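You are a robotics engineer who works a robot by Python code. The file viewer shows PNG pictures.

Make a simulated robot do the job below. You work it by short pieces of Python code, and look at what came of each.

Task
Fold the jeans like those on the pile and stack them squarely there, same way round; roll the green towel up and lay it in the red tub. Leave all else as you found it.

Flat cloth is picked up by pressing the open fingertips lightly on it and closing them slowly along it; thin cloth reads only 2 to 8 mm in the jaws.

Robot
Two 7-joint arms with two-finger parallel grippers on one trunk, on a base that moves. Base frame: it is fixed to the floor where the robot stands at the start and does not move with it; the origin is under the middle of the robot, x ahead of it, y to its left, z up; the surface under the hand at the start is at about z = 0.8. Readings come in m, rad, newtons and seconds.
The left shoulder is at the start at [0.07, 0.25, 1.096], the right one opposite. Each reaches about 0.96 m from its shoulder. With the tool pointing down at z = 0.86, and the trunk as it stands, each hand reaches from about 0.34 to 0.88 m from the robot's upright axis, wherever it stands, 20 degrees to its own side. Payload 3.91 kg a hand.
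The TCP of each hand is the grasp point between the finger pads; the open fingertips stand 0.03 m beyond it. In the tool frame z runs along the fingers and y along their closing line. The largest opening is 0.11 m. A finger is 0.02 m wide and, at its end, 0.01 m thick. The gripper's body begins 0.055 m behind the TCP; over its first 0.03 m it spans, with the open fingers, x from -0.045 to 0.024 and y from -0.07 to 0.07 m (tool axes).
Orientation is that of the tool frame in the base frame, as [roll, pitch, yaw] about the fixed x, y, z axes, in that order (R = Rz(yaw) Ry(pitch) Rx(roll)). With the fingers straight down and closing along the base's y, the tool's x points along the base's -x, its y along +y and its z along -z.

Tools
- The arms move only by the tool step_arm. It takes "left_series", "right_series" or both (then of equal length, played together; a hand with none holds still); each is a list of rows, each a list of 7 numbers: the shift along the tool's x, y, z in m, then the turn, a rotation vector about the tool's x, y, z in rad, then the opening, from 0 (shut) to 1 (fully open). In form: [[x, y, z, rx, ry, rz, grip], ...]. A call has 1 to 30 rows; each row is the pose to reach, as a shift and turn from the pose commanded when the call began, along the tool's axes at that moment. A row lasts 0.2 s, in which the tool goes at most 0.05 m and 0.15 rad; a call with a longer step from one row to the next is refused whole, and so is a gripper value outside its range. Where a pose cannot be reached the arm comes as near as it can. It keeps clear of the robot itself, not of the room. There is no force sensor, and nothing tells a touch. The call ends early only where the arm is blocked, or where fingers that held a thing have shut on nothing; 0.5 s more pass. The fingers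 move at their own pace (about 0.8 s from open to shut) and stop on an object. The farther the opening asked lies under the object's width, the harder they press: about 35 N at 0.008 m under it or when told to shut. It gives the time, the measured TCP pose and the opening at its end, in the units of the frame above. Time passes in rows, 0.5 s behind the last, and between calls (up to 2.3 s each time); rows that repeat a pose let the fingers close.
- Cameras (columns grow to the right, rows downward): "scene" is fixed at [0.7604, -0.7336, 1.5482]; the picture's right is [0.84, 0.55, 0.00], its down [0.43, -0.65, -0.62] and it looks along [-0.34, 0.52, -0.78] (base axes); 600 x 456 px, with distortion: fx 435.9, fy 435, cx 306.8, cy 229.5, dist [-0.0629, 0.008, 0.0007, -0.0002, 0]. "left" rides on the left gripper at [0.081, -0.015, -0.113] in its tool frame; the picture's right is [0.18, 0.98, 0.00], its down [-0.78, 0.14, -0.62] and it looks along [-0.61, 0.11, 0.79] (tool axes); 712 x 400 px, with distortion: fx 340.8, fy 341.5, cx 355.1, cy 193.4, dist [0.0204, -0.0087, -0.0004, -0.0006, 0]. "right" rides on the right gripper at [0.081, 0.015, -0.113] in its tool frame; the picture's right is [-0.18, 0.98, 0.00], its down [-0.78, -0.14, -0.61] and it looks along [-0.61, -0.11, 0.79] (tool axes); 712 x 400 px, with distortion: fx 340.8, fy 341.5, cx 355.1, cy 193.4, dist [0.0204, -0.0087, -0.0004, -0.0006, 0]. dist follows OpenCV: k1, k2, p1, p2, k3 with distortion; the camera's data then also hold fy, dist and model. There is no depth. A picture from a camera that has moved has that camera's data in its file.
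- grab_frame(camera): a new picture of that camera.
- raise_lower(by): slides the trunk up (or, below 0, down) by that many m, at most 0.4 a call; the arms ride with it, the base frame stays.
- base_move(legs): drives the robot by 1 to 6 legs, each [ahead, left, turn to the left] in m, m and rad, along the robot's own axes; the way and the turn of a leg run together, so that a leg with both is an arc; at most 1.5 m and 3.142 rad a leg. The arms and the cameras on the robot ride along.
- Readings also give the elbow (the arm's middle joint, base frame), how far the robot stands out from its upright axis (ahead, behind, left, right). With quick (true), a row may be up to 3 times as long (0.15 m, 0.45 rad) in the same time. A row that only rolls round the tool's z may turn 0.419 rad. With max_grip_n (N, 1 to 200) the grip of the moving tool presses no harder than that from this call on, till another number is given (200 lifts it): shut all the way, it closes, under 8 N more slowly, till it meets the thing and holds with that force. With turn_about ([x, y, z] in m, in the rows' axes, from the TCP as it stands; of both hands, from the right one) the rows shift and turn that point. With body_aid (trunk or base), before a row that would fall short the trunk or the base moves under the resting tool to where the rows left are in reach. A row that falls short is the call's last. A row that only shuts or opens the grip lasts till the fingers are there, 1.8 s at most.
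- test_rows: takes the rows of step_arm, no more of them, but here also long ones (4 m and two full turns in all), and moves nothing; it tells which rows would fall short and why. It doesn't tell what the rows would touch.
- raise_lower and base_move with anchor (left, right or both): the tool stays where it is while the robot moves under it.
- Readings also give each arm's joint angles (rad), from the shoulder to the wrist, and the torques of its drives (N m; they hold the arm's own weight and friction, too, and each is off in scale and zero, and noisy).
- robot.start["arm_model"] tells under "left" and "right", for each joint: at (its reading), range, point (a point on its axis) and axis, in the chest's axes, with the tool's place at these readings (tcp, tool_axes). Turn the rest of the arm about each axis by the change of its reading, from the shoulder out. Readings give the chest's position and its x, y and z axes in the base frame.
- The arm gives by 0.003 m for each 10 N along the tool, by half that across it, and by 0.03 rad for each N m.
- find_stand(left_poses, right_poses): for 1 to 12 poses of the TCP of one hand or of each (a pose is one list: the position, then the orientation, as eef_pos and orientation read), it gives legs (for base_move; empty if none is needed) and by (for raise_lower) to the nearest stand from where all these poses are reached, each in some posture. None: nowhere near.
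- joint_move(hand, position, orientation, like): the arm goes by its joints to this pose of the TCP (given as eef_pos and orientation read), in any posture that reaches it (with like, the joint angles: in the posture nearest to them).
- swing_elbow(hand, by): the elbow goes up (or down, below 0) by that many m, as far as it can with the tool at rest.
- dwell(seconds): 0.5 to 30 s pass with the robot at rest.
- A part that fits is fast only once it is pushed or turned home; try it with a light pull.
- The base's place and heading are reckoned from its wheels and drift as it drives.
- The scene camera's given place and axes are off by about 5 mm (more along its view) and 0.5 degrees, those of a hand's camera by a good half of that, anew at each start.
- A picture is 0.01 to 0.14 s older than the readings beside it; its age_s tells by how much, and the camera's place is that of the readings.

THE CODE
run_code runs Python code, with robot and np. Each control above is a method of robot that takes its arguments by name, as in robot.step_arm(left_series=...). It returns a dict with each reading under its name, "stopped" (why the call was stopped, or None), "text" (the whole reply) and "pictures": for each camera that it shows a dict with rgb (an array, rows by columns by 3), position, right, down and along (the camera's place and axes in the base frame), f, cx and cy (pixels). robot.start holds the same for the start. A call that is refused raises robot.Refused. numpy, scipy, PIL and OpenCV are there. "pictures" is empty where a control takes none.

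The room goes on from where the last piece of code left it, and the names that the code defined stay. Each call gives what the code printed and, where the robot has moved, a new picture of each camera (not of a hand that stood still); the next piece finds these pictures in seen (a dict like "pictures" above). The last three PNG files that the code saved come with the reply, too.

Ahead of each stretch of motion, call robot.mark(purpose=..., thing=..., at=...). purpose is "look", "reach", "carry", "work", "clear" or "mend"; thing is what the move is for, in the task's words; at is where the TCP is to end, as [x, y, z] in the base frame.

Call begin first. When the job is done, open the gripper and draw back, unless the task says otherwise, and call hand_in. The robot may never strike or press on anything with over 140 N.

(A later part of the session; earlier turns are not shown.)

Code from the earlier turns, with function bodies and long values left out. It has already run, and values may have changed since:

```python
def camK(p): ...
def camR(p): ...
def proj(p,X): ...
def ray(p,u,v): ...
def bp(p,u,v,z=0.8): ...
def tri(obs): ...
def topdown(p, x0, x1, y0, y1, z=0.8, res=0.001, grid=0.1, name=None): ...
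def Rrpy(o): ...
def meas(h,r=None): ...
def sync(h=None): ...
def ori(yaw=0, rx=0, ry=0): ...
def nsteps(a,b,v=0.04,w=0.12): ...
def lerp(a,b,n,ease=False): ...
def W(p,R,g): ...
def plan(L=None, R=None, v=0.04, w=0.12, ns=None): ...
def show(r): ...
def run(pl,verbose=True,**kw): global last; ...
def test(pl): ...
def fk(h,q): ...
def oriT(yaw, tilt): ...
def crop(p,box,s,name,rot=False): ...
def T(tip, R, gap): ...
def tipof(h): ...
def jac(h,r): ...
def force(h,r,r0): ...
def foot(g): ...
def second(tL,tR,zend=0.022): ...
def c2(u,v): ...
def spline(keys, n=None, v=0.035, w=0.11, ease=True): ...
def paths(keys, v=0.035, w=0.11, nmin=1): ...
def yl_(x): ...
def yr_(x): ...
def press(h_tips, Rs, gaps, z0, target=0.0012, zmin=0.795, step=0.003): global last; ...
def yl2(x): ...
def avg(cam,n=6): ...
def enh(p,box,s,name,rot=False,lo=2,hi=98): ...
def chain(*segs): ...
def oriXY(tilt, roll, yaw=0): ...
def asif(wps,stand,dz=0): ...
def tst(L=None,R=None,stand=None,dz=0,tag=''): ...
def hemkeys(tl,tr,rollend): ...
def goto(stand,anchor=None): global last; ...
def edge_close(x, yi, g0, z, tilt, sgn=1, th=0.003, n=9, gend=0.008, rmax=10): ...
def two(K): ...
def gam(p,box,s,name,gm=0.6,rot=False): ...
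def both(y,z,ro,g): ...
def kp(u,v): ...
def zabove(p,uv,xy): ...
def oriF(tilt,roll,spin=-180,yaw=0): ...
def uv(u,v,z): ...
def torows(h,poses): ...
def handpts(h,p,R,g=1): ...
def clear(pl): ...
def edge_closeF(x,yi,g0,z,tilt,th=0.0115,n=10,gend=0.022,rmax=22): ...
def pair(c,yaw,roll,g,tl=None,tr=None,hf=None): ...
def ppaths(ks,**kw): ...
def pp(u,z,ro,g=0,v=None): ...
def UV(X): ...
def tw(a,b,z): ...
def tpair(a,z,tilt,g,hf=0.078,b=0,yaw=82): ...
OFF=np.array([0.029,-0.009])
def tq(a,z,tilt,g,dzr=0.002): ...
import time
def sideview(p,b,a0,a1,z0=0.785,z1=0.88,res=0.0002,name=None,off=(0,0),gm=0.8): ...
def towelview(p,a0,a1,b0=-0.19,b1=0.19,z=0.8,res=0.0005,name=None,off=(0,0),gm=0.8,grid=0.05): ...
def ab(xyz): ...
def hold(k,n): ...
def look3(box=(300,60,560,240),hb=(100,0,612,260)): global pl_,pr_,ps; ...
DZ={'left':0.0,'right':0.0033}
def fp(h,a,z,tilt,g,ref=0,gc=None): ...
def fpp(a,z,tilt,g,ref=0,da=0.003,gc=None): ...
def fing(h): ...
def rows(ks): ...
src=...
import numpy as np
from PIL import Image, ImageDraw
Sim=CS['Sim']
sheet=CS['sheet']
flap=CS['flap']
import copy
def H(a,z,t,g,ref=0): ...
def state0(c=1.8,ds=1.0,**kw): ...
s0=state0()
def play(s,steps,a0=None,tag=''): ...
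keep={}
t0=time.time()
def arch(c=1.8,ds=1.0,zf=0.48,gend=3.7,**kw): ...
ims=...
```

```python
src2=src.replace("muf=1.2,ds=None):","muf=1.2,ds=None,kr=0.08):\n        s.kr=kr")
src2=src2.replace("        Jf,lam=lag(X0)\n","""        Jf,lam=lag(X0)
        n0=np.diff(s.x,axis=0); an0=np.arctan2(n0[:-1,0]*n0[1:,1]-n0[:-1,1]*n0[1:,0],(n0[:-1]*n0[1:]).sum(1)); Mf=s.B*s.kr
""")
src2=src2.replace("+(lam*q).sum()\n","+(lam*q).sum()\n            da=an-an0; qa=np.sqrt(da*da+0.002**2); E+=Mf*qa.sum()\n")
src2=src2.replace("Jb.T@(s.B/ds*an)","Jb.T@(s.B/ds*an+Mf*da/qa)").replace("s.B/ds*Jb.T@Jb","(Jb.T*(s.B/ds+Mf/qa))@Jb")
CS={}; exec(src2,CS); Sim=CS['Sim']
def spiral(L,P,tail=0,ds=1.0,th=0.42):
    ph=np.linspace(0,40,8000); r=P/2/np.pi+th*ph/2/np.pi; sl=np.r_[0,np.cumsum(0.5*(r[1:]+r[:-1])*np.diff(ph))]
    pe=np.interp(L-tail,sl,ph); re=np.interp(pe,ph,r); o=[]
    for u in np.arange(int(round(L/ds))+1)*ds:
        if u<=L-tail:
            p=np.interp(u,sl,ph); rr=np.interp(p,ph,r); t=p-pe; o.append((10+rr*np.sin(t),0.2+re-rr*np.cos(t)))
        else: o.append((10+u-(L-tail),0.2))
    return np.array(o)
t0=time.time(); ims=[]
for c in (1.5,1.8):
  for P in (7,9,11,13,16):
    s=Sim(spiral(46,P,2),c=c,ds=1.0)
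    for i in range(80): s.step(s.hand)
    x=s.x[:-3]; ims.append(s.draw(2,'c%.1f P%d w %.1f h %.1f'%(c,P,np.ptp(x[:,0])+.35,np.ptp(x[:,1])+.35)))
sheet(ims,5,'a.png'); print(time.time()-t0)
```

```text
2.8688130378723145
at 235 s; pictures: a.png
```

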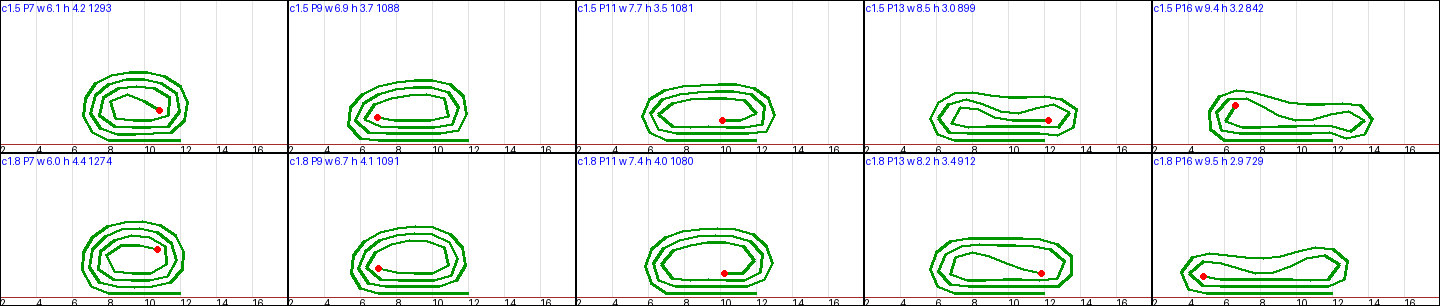

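```python
def small(ims,nc,name,k=0.75): sheet([i.resize((int(i.width*k),int(i.height*k)),Image.LANCZOS) for i in ims],nc,name)
ENS=[dict(c=1.8,ds=1.0,kr=0.05,mu=0.9),dict(c=1.45,ds=1.0,kr=0.08,mu=0.7),dict(c=1.7,ds=1.3,kr=0.1,mu=1.0),dict(c=2.0,ds=1.5,kr=0.08,mu=0.8)]
def arch2(e,ar=2.3,gend=3.0,zf=0.48):
    e=dict(e); s=Sim(flap(46,8,4.8,ds=e['ds']),**e); s.settle(60)
    s.hand=np.array(H(13.5,3,2,10.5,1)); s.move(H(13.5,zf,1.5,10.5,1)); s.move(H(8.5,zf,2.5,8.5-ar+0.3,1)); s.move(H(ar+gend,zf,4,gend,1)); return s
t0=time.time(); ims=[]; A2=[]
for e in ENS:
    s=arch2(e); A2.append(copy.deepcopy(s)); ims.append(s.draw(-1,'c%.1f'%e['c']))
    st=[H(2.7,1.0,-5,3.4,-1),H(3.9,2.1,-15,4,-1),H(6.0,2.5,-15,5,-1),H(9,2.1,-15,5,-1),H(11,1.9,-15,5,-1),H(11.5,4,-15,5,-1)]
    ims+=play(s,st,-1,'')
small(ims,8,'a.png'); print(time.time()-t0)
```

```text
3.802799701690674
at 235 s; pictures: a.png
```

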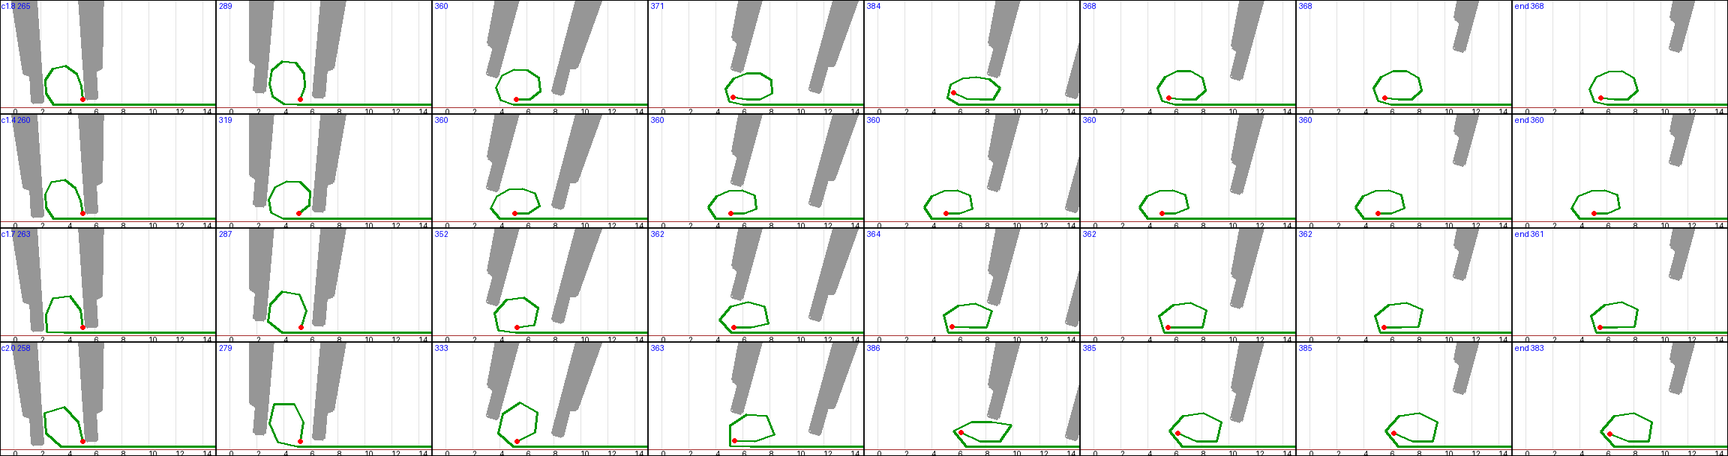

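```python
fing('left'); fing('right')
t0=time.time()
def first(s):
    for k in [H(2.7,1.0,-5,3.4,-1),H(3.9,1.9,-15,4,-1),H(6.0,2.1,-15,5,-1),H(8.5,1.9,-15,5,-1),H(9,4,-15,5,-1)]: s.move(k)
    s.settle(40); return s
B1=[first(copy.deepcopy(s)) for s in A2]
def dims(s):
    x=s.x; up=x[x[:,1]>0.45]; return x[:,0].min()-0.18,up[:,0].max()+0.18,x[:,1].max()+0.18
def strokeG(s,t0_=30,t1_=-55,sq=0.75,adv=0.8,ims=None):
    ar,af,h=dims(s); w=af-ar; a0=ar-3
    th=np.radians(t0_); g0=w*np.cos(th)+0.8
    A=H(ar-0.1,0.15+np.sin(th)*0.9,t0_,g0,-1)
    s.hand=np.array(A)+[-4*np.sin(th),4*np.cos(th),0,0]; s.move(A)
    g1=sq*(w+h)/2
    B=H(ar+0.45*(g0-g1)+0.4,0.15+np.sin(th)*0.9,t0_,g1,-1); s.move(B)
    if ims is not None: ims.append(s.draw(a0))
    R=(w+h)/4; t1=np.radians(t1_); dd=adv*R*np.radians(t0_-t1_)
    C=H(0,0.55-np.sin(t1)*1.0,t1_,g1,1); C[0]=B[0]-np.sin(th)*0.8+dd+np.sin(t1)*0.8
    M=(np.array(B)+C)/2; M[1]-=0.6; s.move(M); s.move(C)
    if ims is not None: ims.append(s.draw(a0))
    D=np.array(C)+[2.2,0.6,10,0.6]; s.move(D)
    if ims is not None: ims.append(s.draw(a0))
    s.move(D+[2,2.5,15,1.5]); s.settle(30)
    if ims is not None: ims.append(s.draw(a0))
ims=[]
for s in B1[:3]:
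    s=copy.deepcopy(s)
    for k in range(4): strokeG(s,ims=ims)
    print(s.turn(),dims(s),s.x[-1])
small(ims,8,'a.png'); print(time.time()-t0)
```

```text
left rear [0.0775 0.0775 0.8042] front [0.1129 0.0775 0.807 ] tilt 4.6 gap 0.0355 give [ 0.0004 -0.0005  0.0018]
right rear [ 0.0806 -0.0728  0.8039] front [ 0.1156 -0.0729  0.8067] tilt 4.5 gap 0.0351 give [0.0006 0.0012 0.0015]
366.5678762237733 (np.float64(6.2325629312654796), np.float64(10.201503809970562), np.float64(2.9288468159048353)) [43.34888027  0.18933333]
364.63550023688344 (np.float64(15.989695630159598), np.float64(22.86269041494542), np.float64(1.8883032067304832)) [48.15548245  0.18933333]
365.77439648394494 (np.float64(10.093539528492508), np.float64(14.26703818945174), np.float64(2.5958039086917015)) [46.64950146  0.18913333]
10.90886378288269
at 235 s; pictures: a.png
```

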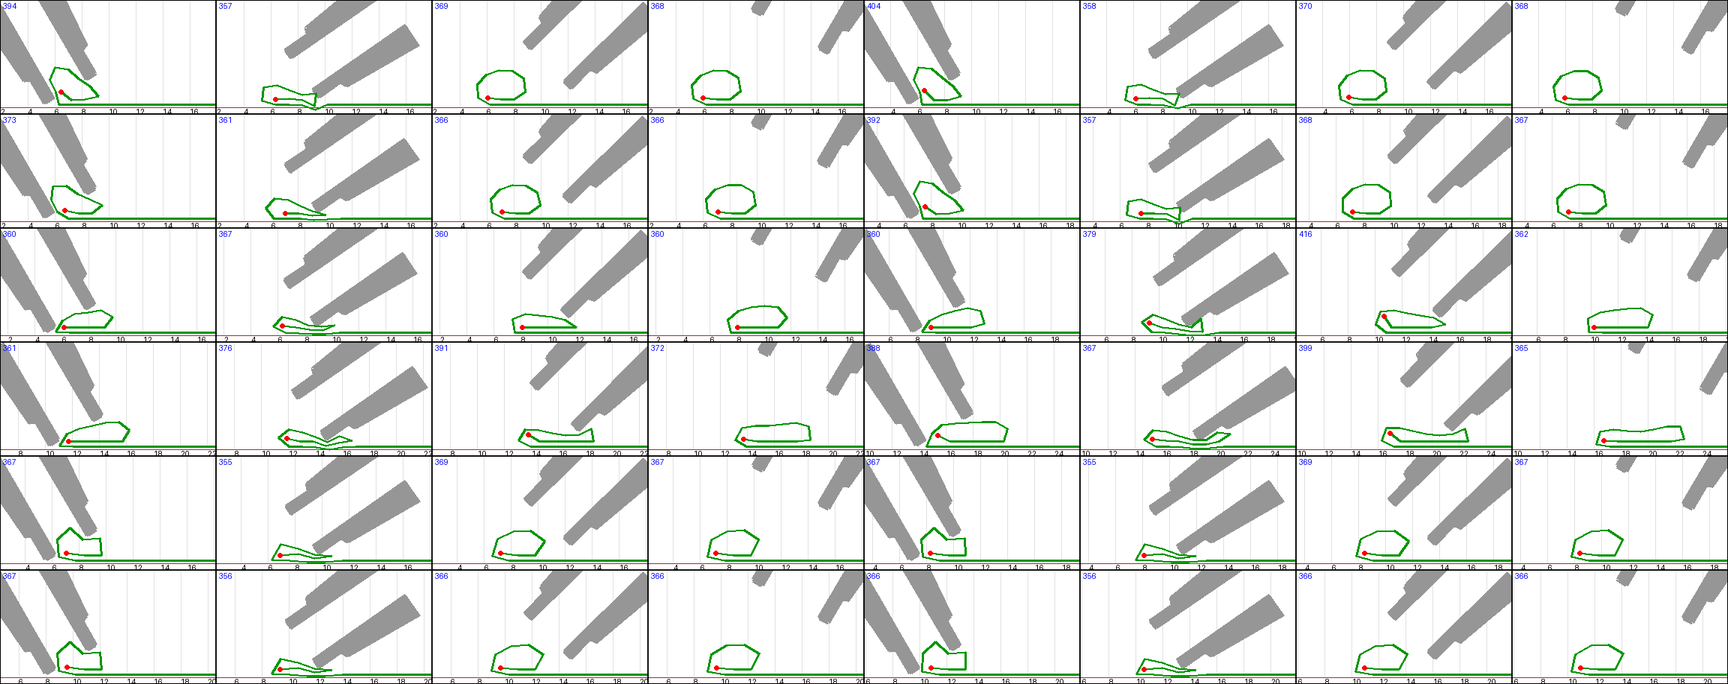

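```python
t0=time.time()
def strokeG(s,ims=None,t0_=6,t1_=-55,sq=0.7,adv=0.6,zf=0.55,rel=(1.0,0.8,3.0,0.0)):
    ar,af,h=dims(s); w=af-ar; a0=ar-3
    g0=w+1.0; A=H(af+0.5,zf,4,g0,1)
    s.hand=np.array(A)+[0,5,0,0]; s.move(A)
    g1=sq*(w+h)/2
    B=H(af-0.1,zf,t0_,g1,1); s.move(B)
    if ims is not None: ims.append(s.draw(a0))
    t1=np.radians(t1_)
    M=H(af+adv/2,zf+0.45,(t0_+t1_)/2,g1,1); C=H(af+adv,zf-np.sin(t1)*0.95,t1_,g1,1); s.move(M); s.move(C)
    if ims is not None: ims.append(s.draw(a0))
    # rear finger goes on over the top, the hand comes upright so that the front finger leaves forward
    rt=np.array(C[:2])-g1/2*np.array([np.cos(t1),np.sin(t1)])
    D=H(rt[0]+rel[2]*0.5,rt[1]+rel[3]*0.5,t1_*0.6,g1+rel[0],-1); s.move(D)
    E=H(rt[0]+rel[2],rt[1]+rel[3],t1_*0.3,g1+rel[0]*2,-1); s.move(E)
    if ims is not None: ims.append(s.draw(a0))
    s.move(np.array(E)+[1,3,10,1]); s.settle(30)
    if ims is not None: ims.append(s.draw(a0))
ims=[]
for s in B1[:3]:
    s=copy.deepcopy(s)
    for k in range(4): strokeG(s,ims=ims)
    print(s.turn(),np.round(dims(s),1),s.x[-1])
small(ims,8,'a.png'); print(time.time()-t0)
```

```text
360.1484480563452 [ 9.  13.6  3.1] [45.31670828  0.18933333]
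360.06594201635977 [ 9.4 13.6  2.5] [46.94924947  0.18933333]
360.1347273864025 [ 9.9 14.5  2.9] [45.84789219  0.18913333]
7.744511842727661
at 235 s; pictures: a.png
```

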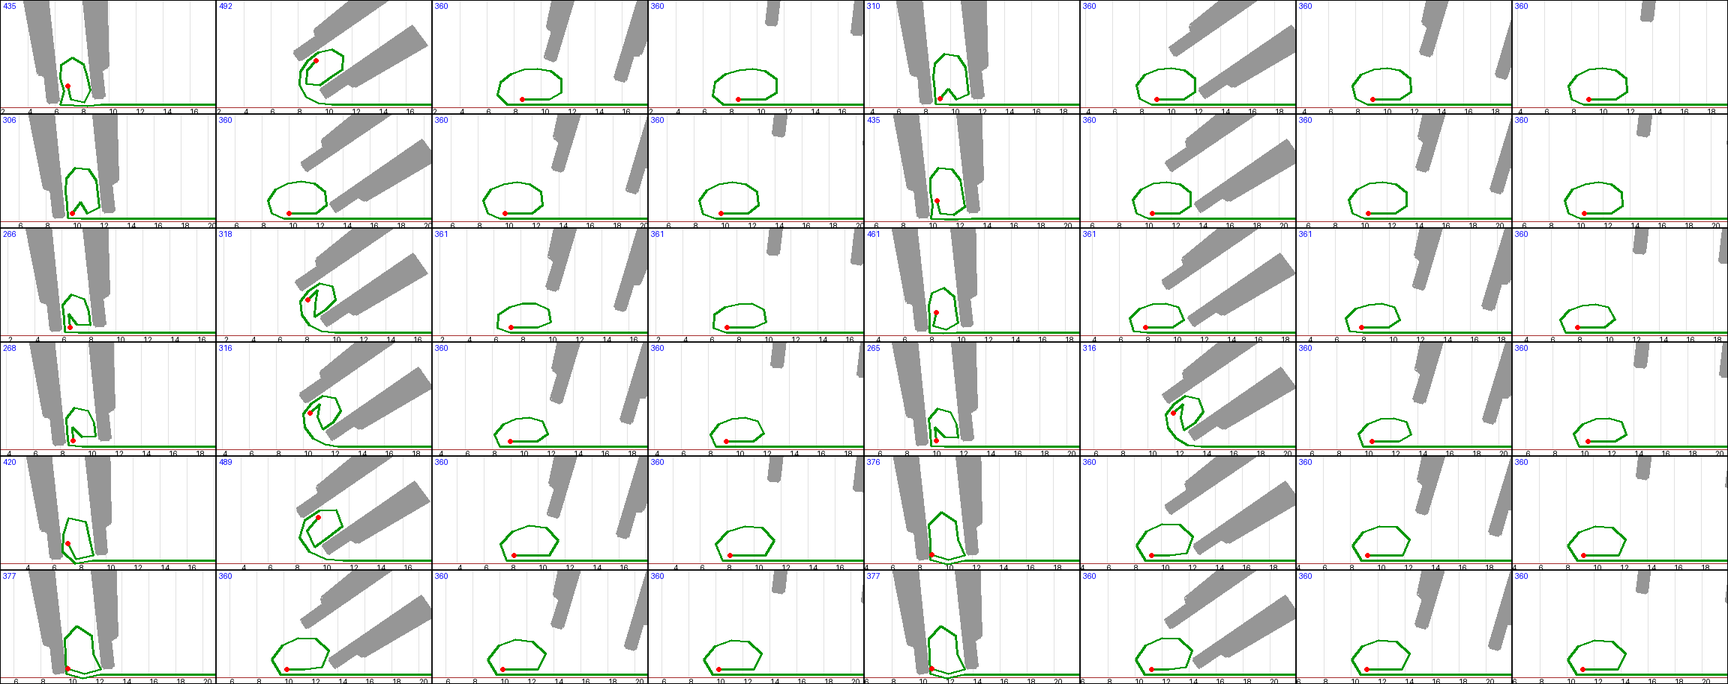

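```python
t0=time.time()
def strokeC(s,ims=None,k=0.7,g=2.0,tl=0,ext=0.0,rise=0.3,nim=4):
    ar,af,h=dims(s); w=af-ar; a0=ar-3; z=k*h
    A=H(ar+0.1,h+0.3,tl,g,1); s.hand=np.array(A); 
    B=H(ar+0.9,z,tl,g,1); s.move(B)
    D=2*(g+2+w-0.55*h-1.0)+ext
    for i in range(1,nim):
        s.move(np.array(B)+[D*i/(nim-1),rise*i/(nim-1),0,0])
        if ims is not None: ims.append(s.draw(a0))
    s.move(s.hand+[1,2.5,0,0]); s.settle(30)
    if ims is not None: ims.append(s.draw(a0))
ims=[]
for s in B1:
    s=copy.deepcopy(s); o=[]
    for k in range(4): strokeC(s,ims=ims); o.append(round(s.turn()))
    print(o,np.round(dims(s),1),s.x[-1])
small(ims,8,'a.png'); print(time.time()-t0)
```

```text
[360, 366, 364, 522] [ 9.9 14.6  3.4] [42.3814188   0.18933333]
[371, 360, 369, 366] [ 7.1 12.3  2.2] [42.24804759  0.18933333]
[373, 374, 374, 380] [ 7.3 12.4  2.6] [42.07055687  0.18913333]
[589, 737, 746, 932] [30.3 36.9  4. ] [45.07102189  0.189     ]
11.42102313041687
at 235 s; pictures: a.png
```

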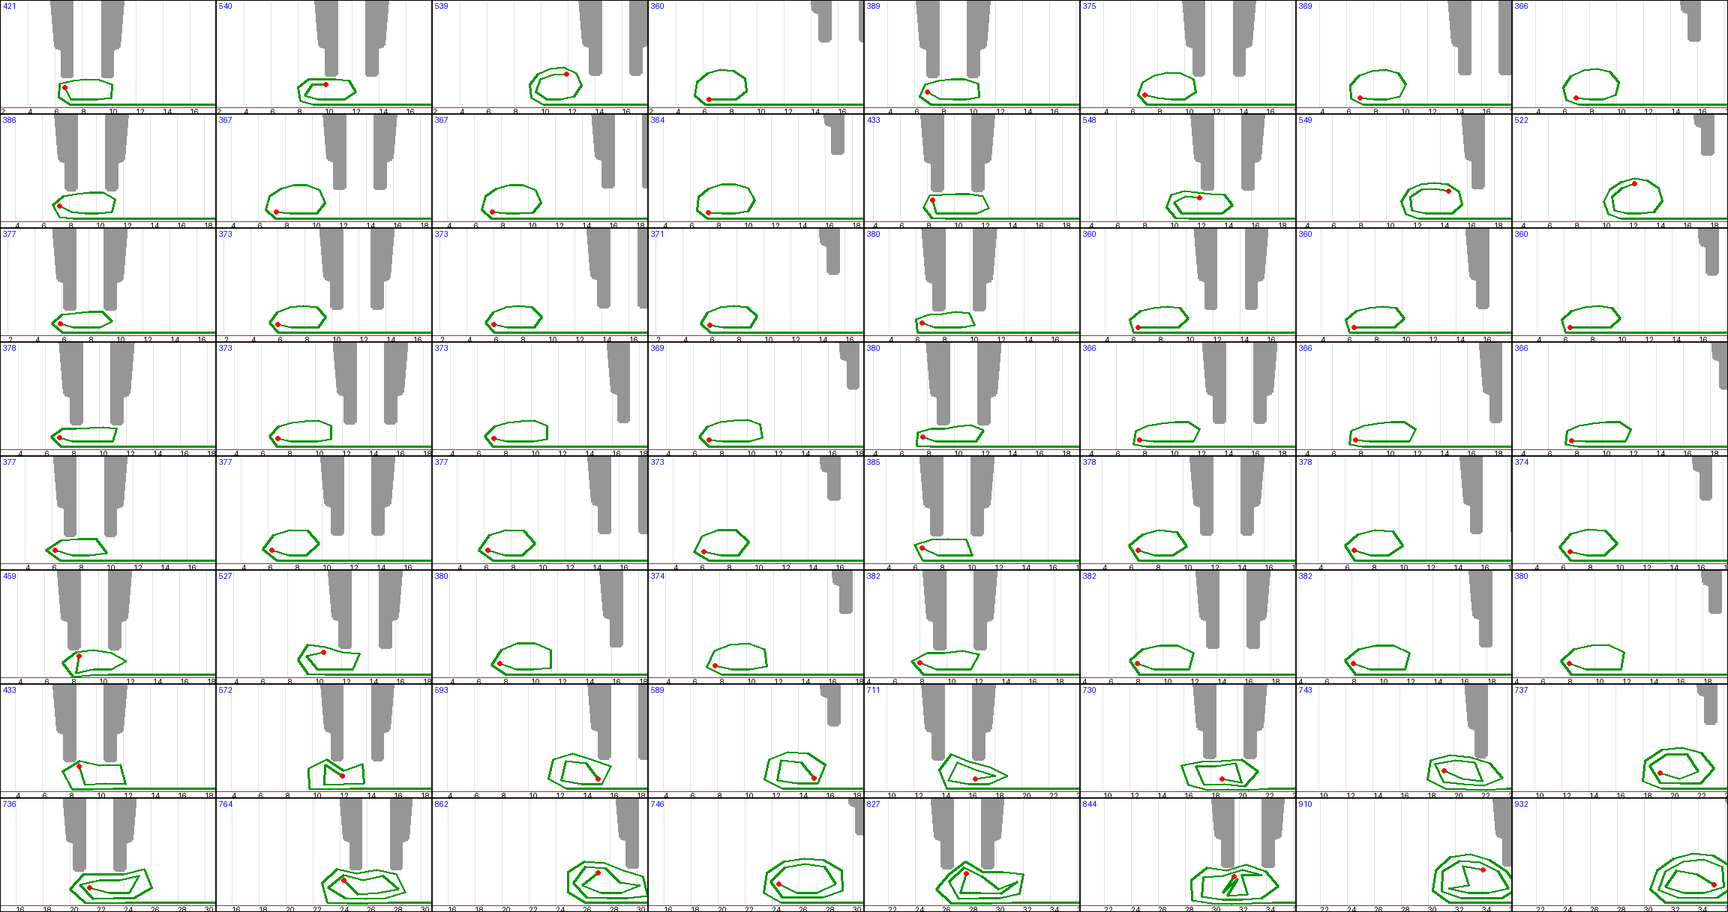

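```python
ks=[fpp(0.114,0.8058,2.5,0.07,1,0.003),fpp(0.116,0.812,2.0,0.095,1,0.003),fpp(0.131,0.817,1.5,0.108,1,0.003)]
pl=ppaths(ks,v=0.012,nmin=7)
clear(pl); t=test(pl)
if 'every row is in reach' in t['text']:
    robot.mark(purpose='work',thing='green towel',at=[float(v) for v in pl['right'][-1][0]])
    r=run(pl); fing('left'); fing('right')
    ps=avg('scene',8); pl_=avg('left',4); pr_=avg('right',4)
    def both(a0,a1,z,name='b.png',res=0.0004):
        L_=towelview(pl_,a0,a1,-0.02,0.18,z=z,res=res,grid=0.02); R_=towelview(pr_,a0,a1,-0.18,0.02,z=z+DZ['right'],res=res,grid=0.02)
        Image.fromarray(np.hstack([L_,R_])).save(name)
    gam(ps,(300,60,560,240),5,'s.png',0.8)
    sideview(ps,-0.135,0.0,0.2,name='a.png',off=OFF[:2])
    both(0.0,0.2,0.808)
```

```text
hand clearance 0.032 at row 5
7 rows; every row is in reach
left [0.4487 0.2602 0.8455] [3.112e+00 3.000e-03 1.429e+00] gap 0.1084 err [-0.0001 -0.0007 -0.0001] q [1.246, 0.449, -1.916, 1.948, 1.063, -1.25, 0.073] elb [0.4931, 0.6068, 1.162]
right [0.4309 0.1111 0.8496] [-3.114  0.    -1.714] gap 0.1076 err [0.0003 0.0011 0.0007] q [1.121, 0.574, -1.759, 1.99, 1.004, -1.351, -0.054] elb [0.3319, -0.2349, 1.132]
t 236.9 base [0.0209, 0.267, -0.143] chest [0.0257, 0.2645, 1.2859] stopped None
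left rear [0.0214 0.0773 0.8139] front [0.1298 0.0771 0.8171] tilt 1.7 gap 0.1084 give [-0.0001 -0.0007 -0.0001]
right rear [ 0.0249 -0.0726  0.8148] front [ 0.1325 -0.073   0.8178] tilt 1.6 gap 0.1076 give [0.0003 0.0011 0.0007]
at 237 s; pictures: scene, right, left, s.png, a.png, b.png
```

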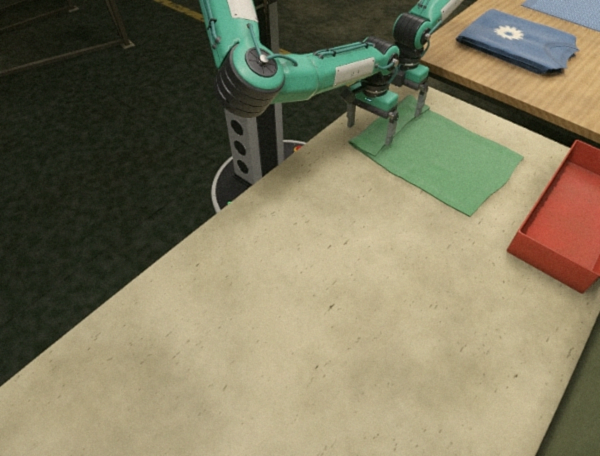

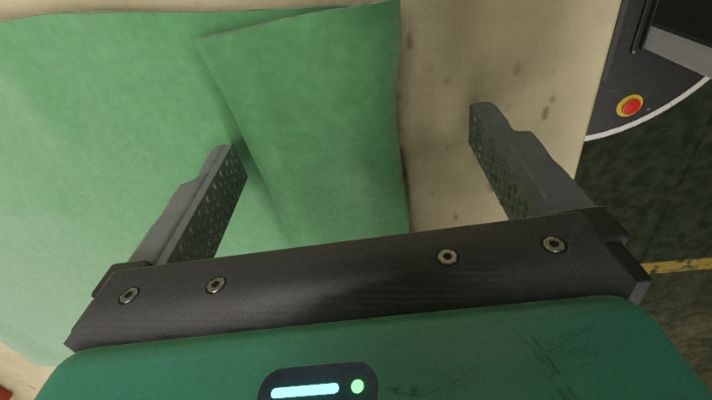

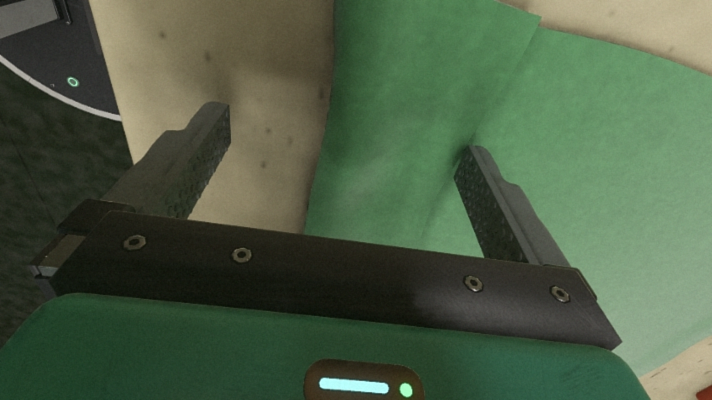

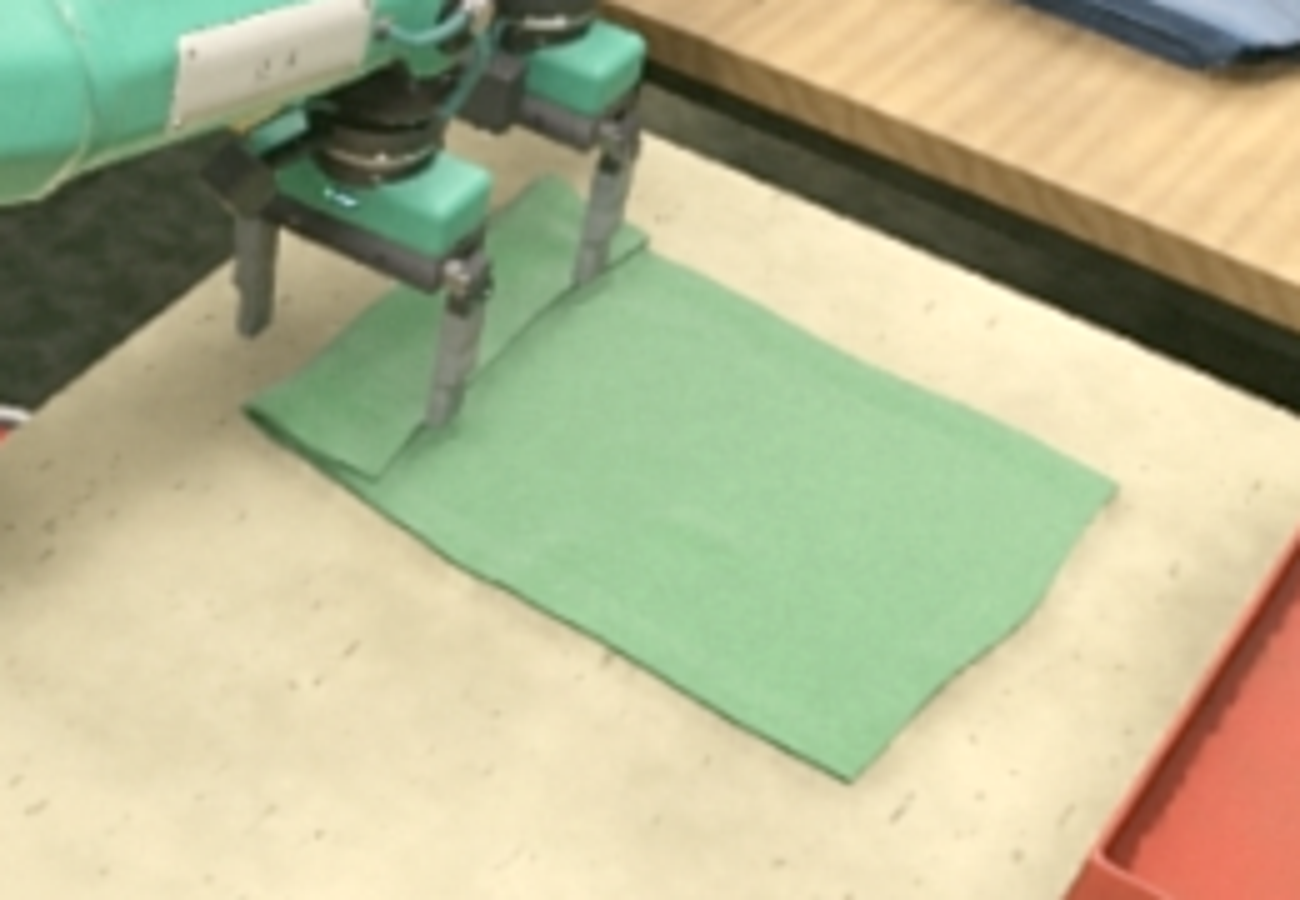

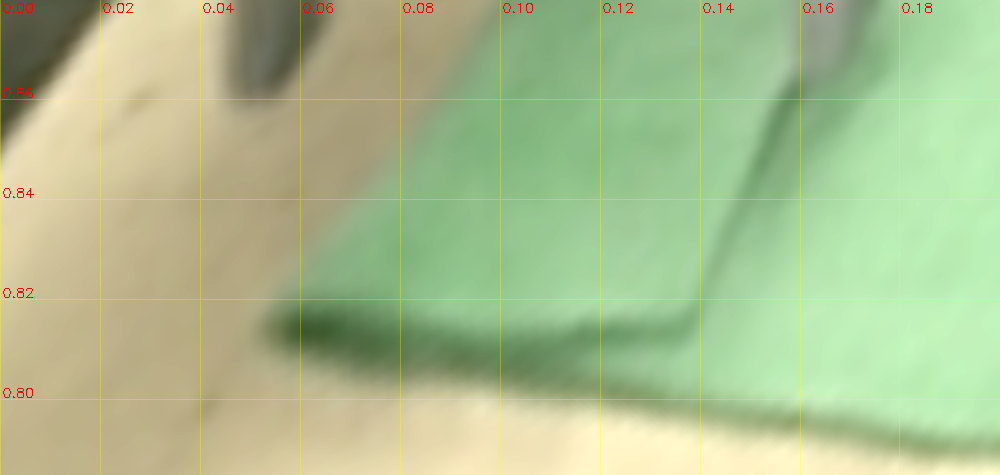

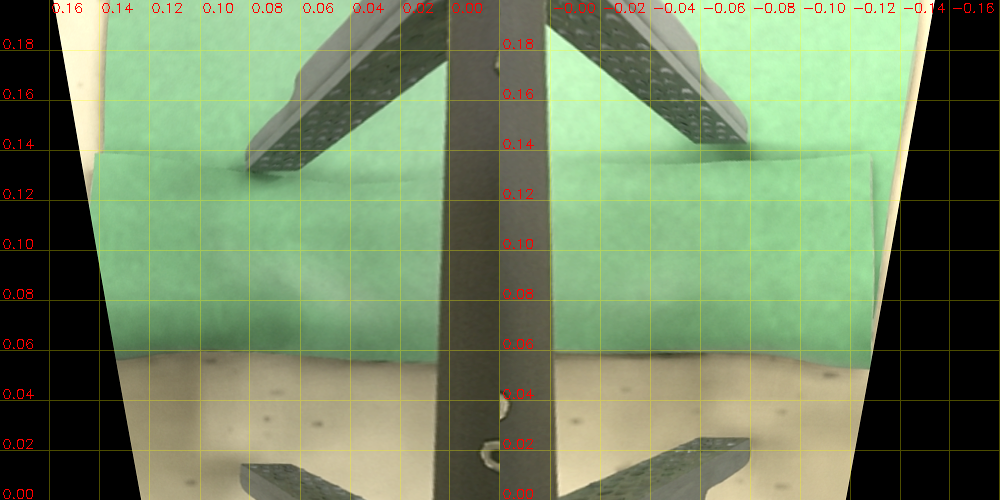

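```python
DZ['right']=0.0028
k0=fpp(0.140,0.814,1.0,0.108,1,0.0)
pl=chain(lambda:ppaths([k0,fpp(0.140,0.8050,1.0,0.108,1,0.0)],v=0.006),
         lambda:rows([fpp(af,0.8050,1.0+ (0.14-af)*20,af-0.032-(0.14-af)*0.05,1,0.0) for af in np.linspace(0.14,0.104,8)[1:]]))
t=test(pl)
if 'every row is in reach' in t['text']:
    robot.mark(purpose='work',thing='green towel',at=[float(v) for v in pl['right'][-1][0]])
    r=run(pl); fing('left'); fing('right')
    ps=avg('scene',8); pl_=avg('left',4); pr_=avg('right',4)
    gam(ps,(300,60,560,240),5,'s.png',0.8)
    sideview(ps,-0.13,0.0,0.2,name='a.png',off=OFF[:2])
    both(0.0,0.2,0.808)
```

```text
11 rows; every row is in reach
left [0.4427 0.2612 0.8341] [3.115e+00 2.000e-03 1.429e+00] gap 0.0706 err [ 0.0005 -0.0006  0.0002] q [1.232, 0.442, -1.936, 1.939, 1.044, -1.236, 0.086] elb [0.4921, 0.605, 1.1558]
right [0.421  0.112  0.8377] [-3.108  0.    -1.714] gap 0.0691 err [0.     0.0007 0.001 ] q [1.094, 0.574, -1.772, 1.995, 0.963, -1.342, -0.037] elb [0.3281, -0.2349, 1.123]
t 239.4 base [0.0209, 0.267, -0.143] chest [0.0257, 0.2646, 1.2856] stopped None
left rear [0.0342 0.0775 0.8032] front [0.1047 0.0773 0.805 ] tilt 1.5 gap 0.0706 give [ 0.0005 -0.0006  0.0002]
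right rear [ 0.0344 -0.0732  0.8038] front [ 0.1035 -0.0734  0.8061] tilt 1.9 gap 0.0691 give [0.     0.0007 0.001 ]
at 239 s; pictures: scene, right, left, s.png, a.png, b.png
```

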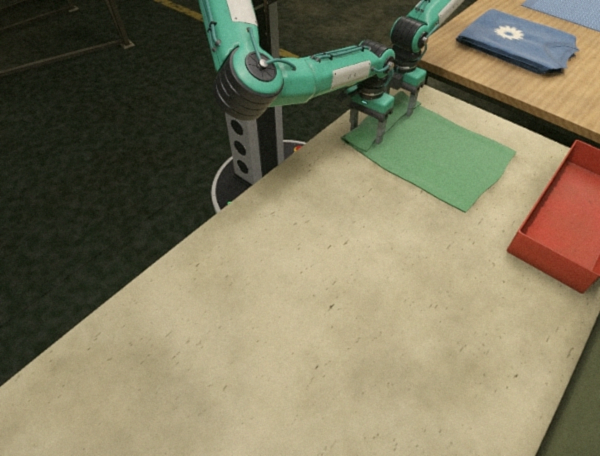

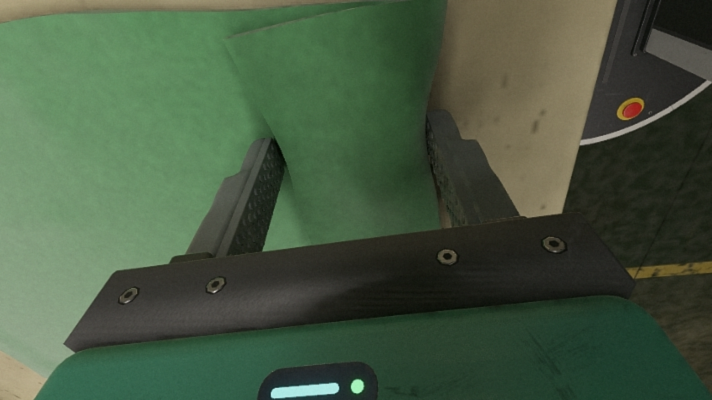

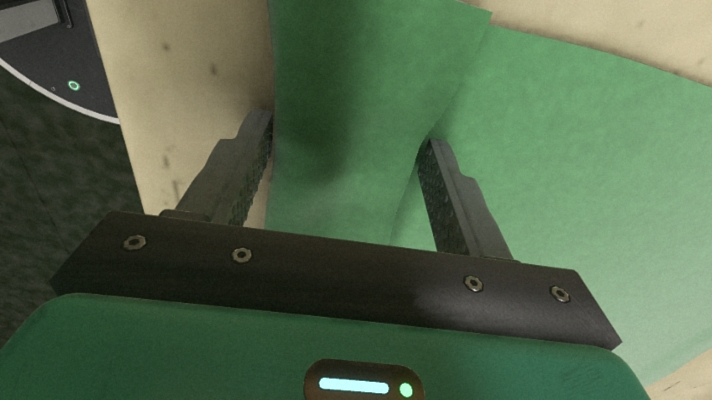

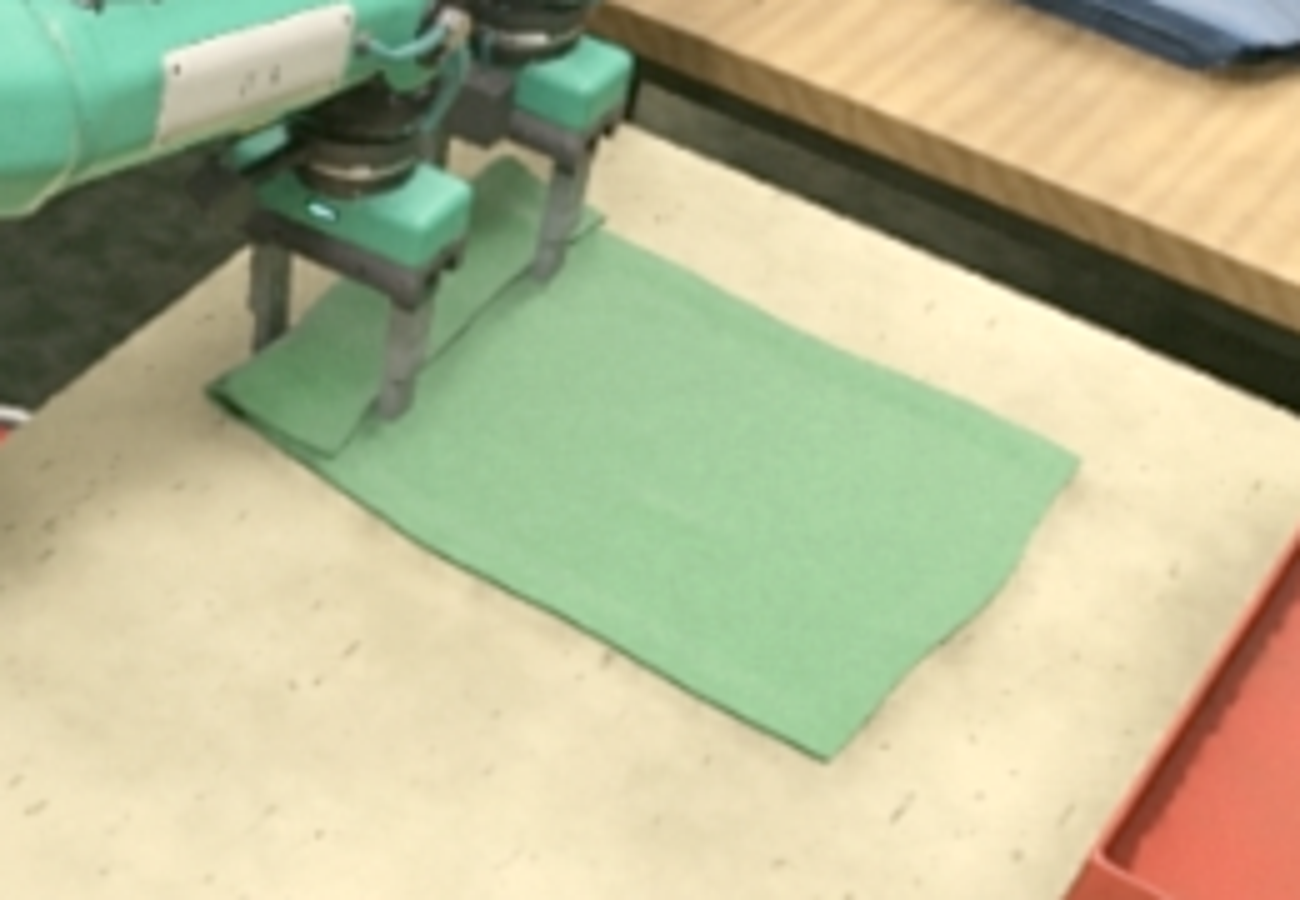

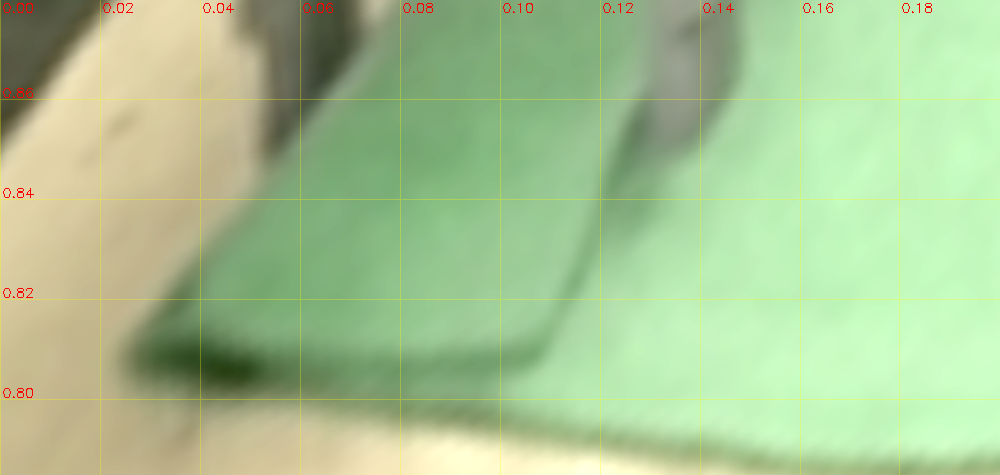

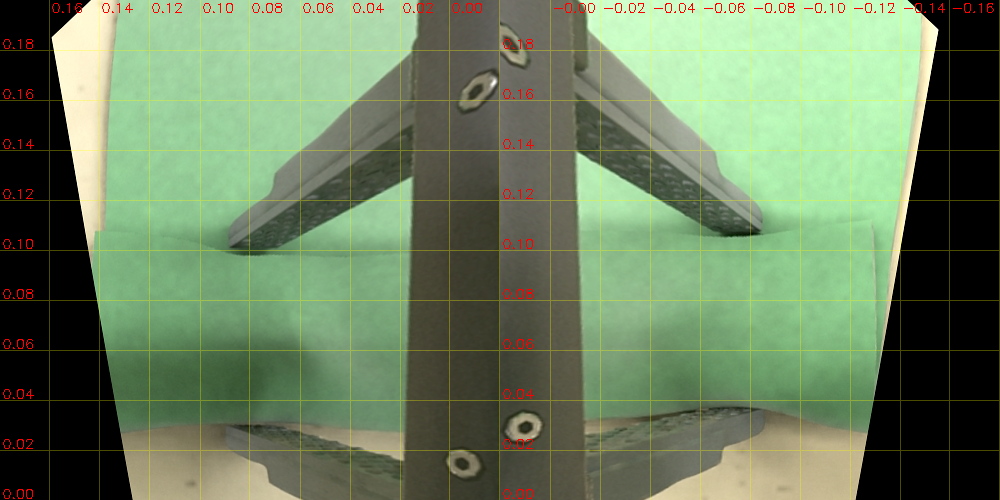

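```python
DZ['right']=0.0022
ks=[]
for af,z in [(0.107,0.8046),(0.107,0.8037),(0.104,0.8037),(0.100,0.8037),(0.096,0.8041),(0.091,0.8053),(0.086,0.8068),(0.081,0.8082),(0.076,0.8092)]:
    g=af-0.035; ks.append(fpp(af,z,max(0.8,np.degrees(np.arcsin((z-0.803)/g))),g,1,0.0))
pl=rows(ks)
robot.mark(purpose='work',thing='green towel',at=[float(v) for v in pl['right'][-1][0]])
r=run(pl); fing('left'); fing('right')
look3(hb=(130,0,590,270))
```

```text
left [0.4254 0.2632 0.8359] [2.988 0.003 1.429] gap 0.0407 err [-0.0001 -0.001   0.0001] q [1.211, 0.438, -1.969, 2.032, 0.848, -1.288, 0.232] elb [0.4892, 0.6051, 1.1489]
right [0.4042 0.1145 0.8383] [-2.99   0.003 -1.715] gap 0.0407 err [-0.0001  0.0008  0.0003] q [1.065, 0.585, -1.803, 2.084, 0.778, -1.37, 0.077] elb [0.3202, -0.238, 1.1149]
t 241.7 base [0.0208, 0.267, -0.143] chest [0.0256, 0.2645, 1.2857] stopped None
left rear [0.0357 0.077  0.8031] front [0.0759 0.0769 0.8094] tilt 8.8 gap 0.0407 give [-0.0001 -0.001   0.0001]
right rear [ 0.0354 -0.073   0.8034] front [ 0.0756 -0.0732  0.8095] tilt 8.7 gap 0.0407 give [-0.0001  0.0008  0.0003]
at 242 s; pictures: scene, right, left, s.png, l.png, r.png
```

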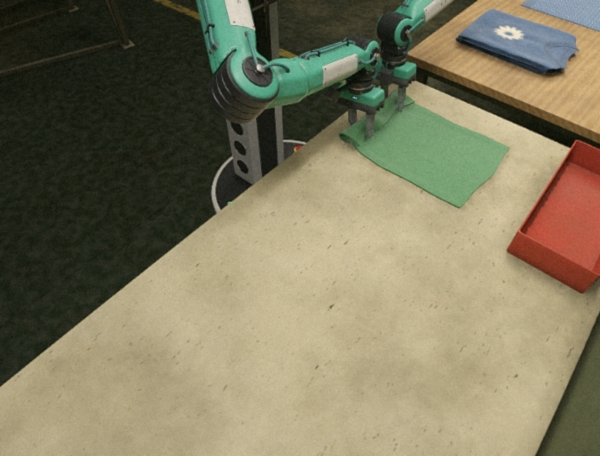

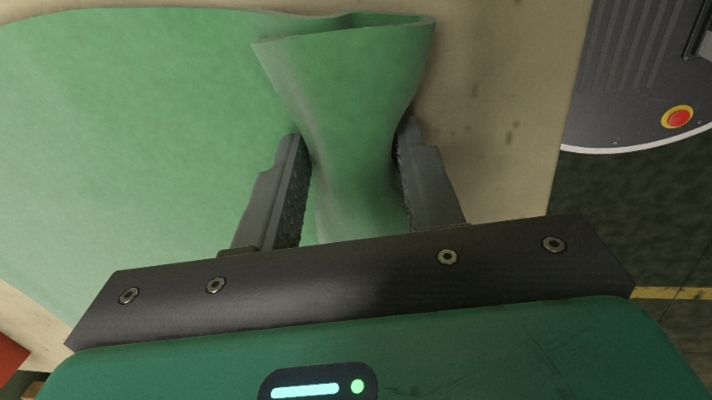

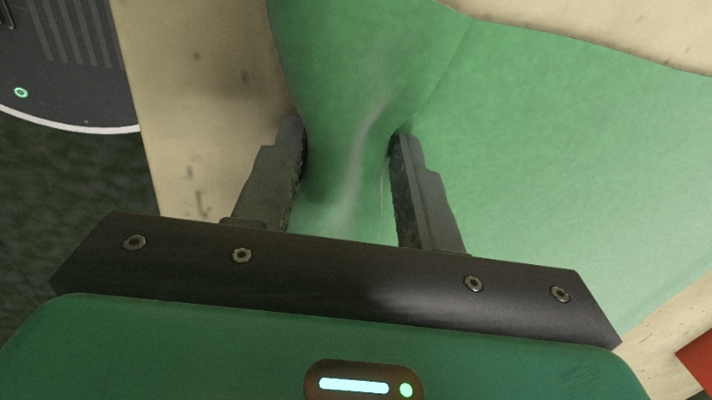

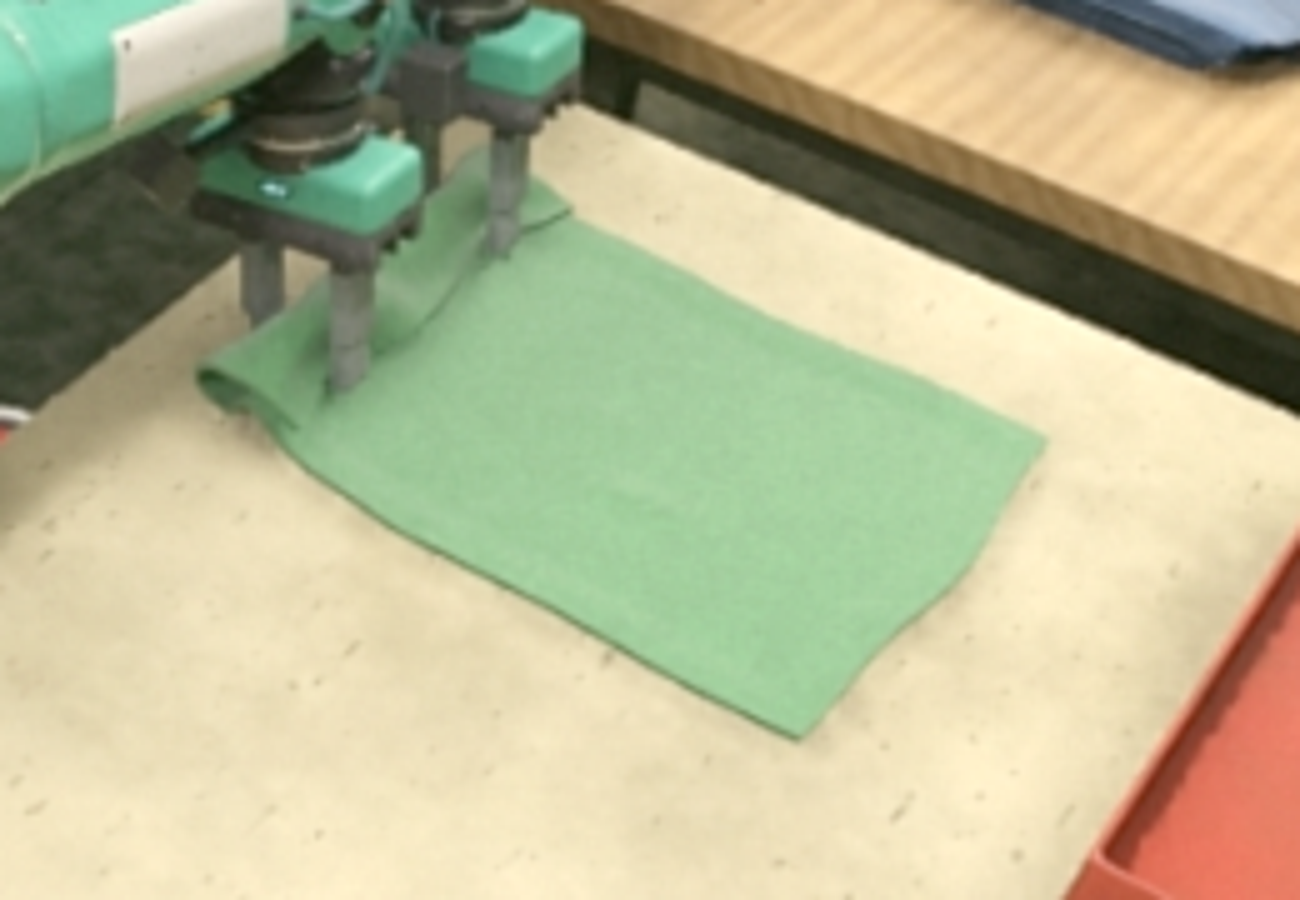

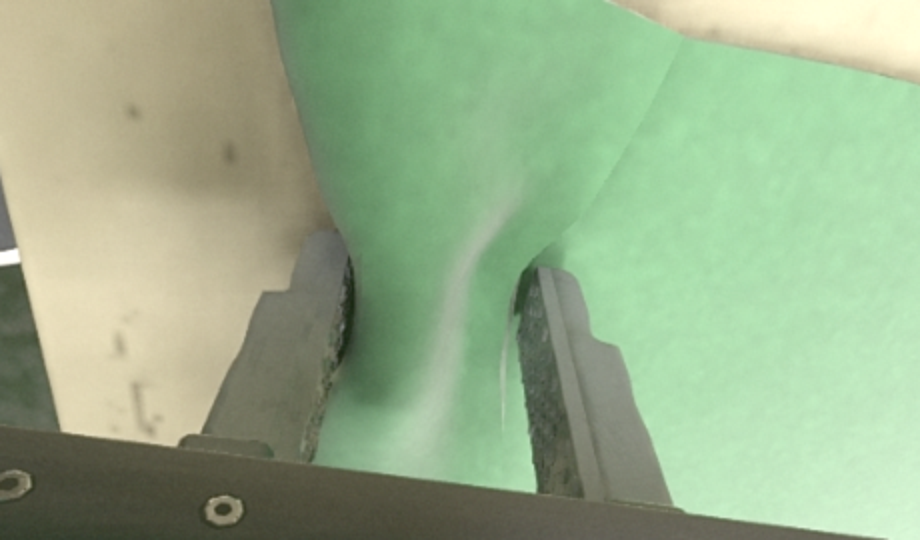

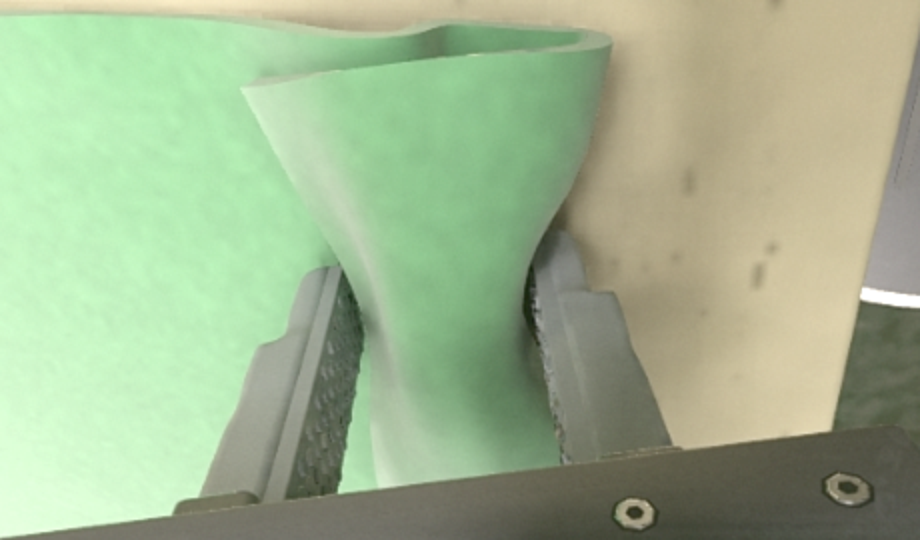

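```python
sideview(ps,-0.125,-0.02,0.16,name='a.png',off=OFF[:2])
towelview(ps,-0.06,0.45,name='b.png',off=OFF[:2],res=0.0007)
t0=time.time()
ENS=[dict(c=1.6,ds=1.0,kr=0.2,mu=1.3,mut=0.3,muf=2.0),dict(c=1.4,ds=1.0,kr=0.3,mu=1.0,mut=0.3,muf=1.5),dict(c=1.7,ds=1.3,kr=0.15,mu=1.3,mut=0.25,muf=2.5)]
def now(e):
    s=Sim(flap(46,7.3,3.6,ds=e['ds'],r=0.6),**e); s.settle(60); ed=s.x[0,0]
    s.hand=np.array(H(ed+0.35,3,1,ed-3.1,1)); s.move(H(ed+0.35,0.22,1,ed-3.15,1)); s.move(H(9.3,0.25,1,5.8,1)); s.move(H(7.6,0.9,8.8,4.1,1)); s.settle(); return s
N0=[now(e) for e in ENS]; ims=[]
for s in N0:
    s=copy.deepcopy(s); ims.append(s.draw(-2,'%.1f'%s.x[-1,0]))
    ims+=play(s,[H(3.5,0.5,30,4.1,-1),H(2.0,0.5,38,3.9,-1),H(0.7,0.5,38,3.7,-1),H(0.7,0.3,20,3.1,-1),H(0.7,0.25,5,2.8,-1)],-2,'')
    print(s.x[-1])
small(ims,7,'c.png',0.8); print(time.time()-t0)
```

```text
[38.79951221  0.18933333]
[39.45809952  0.18933333]
[39.01045094  0.18913333]
2.7569901943206787
at 242 s; pictures: a.png, b.png, c.png
```

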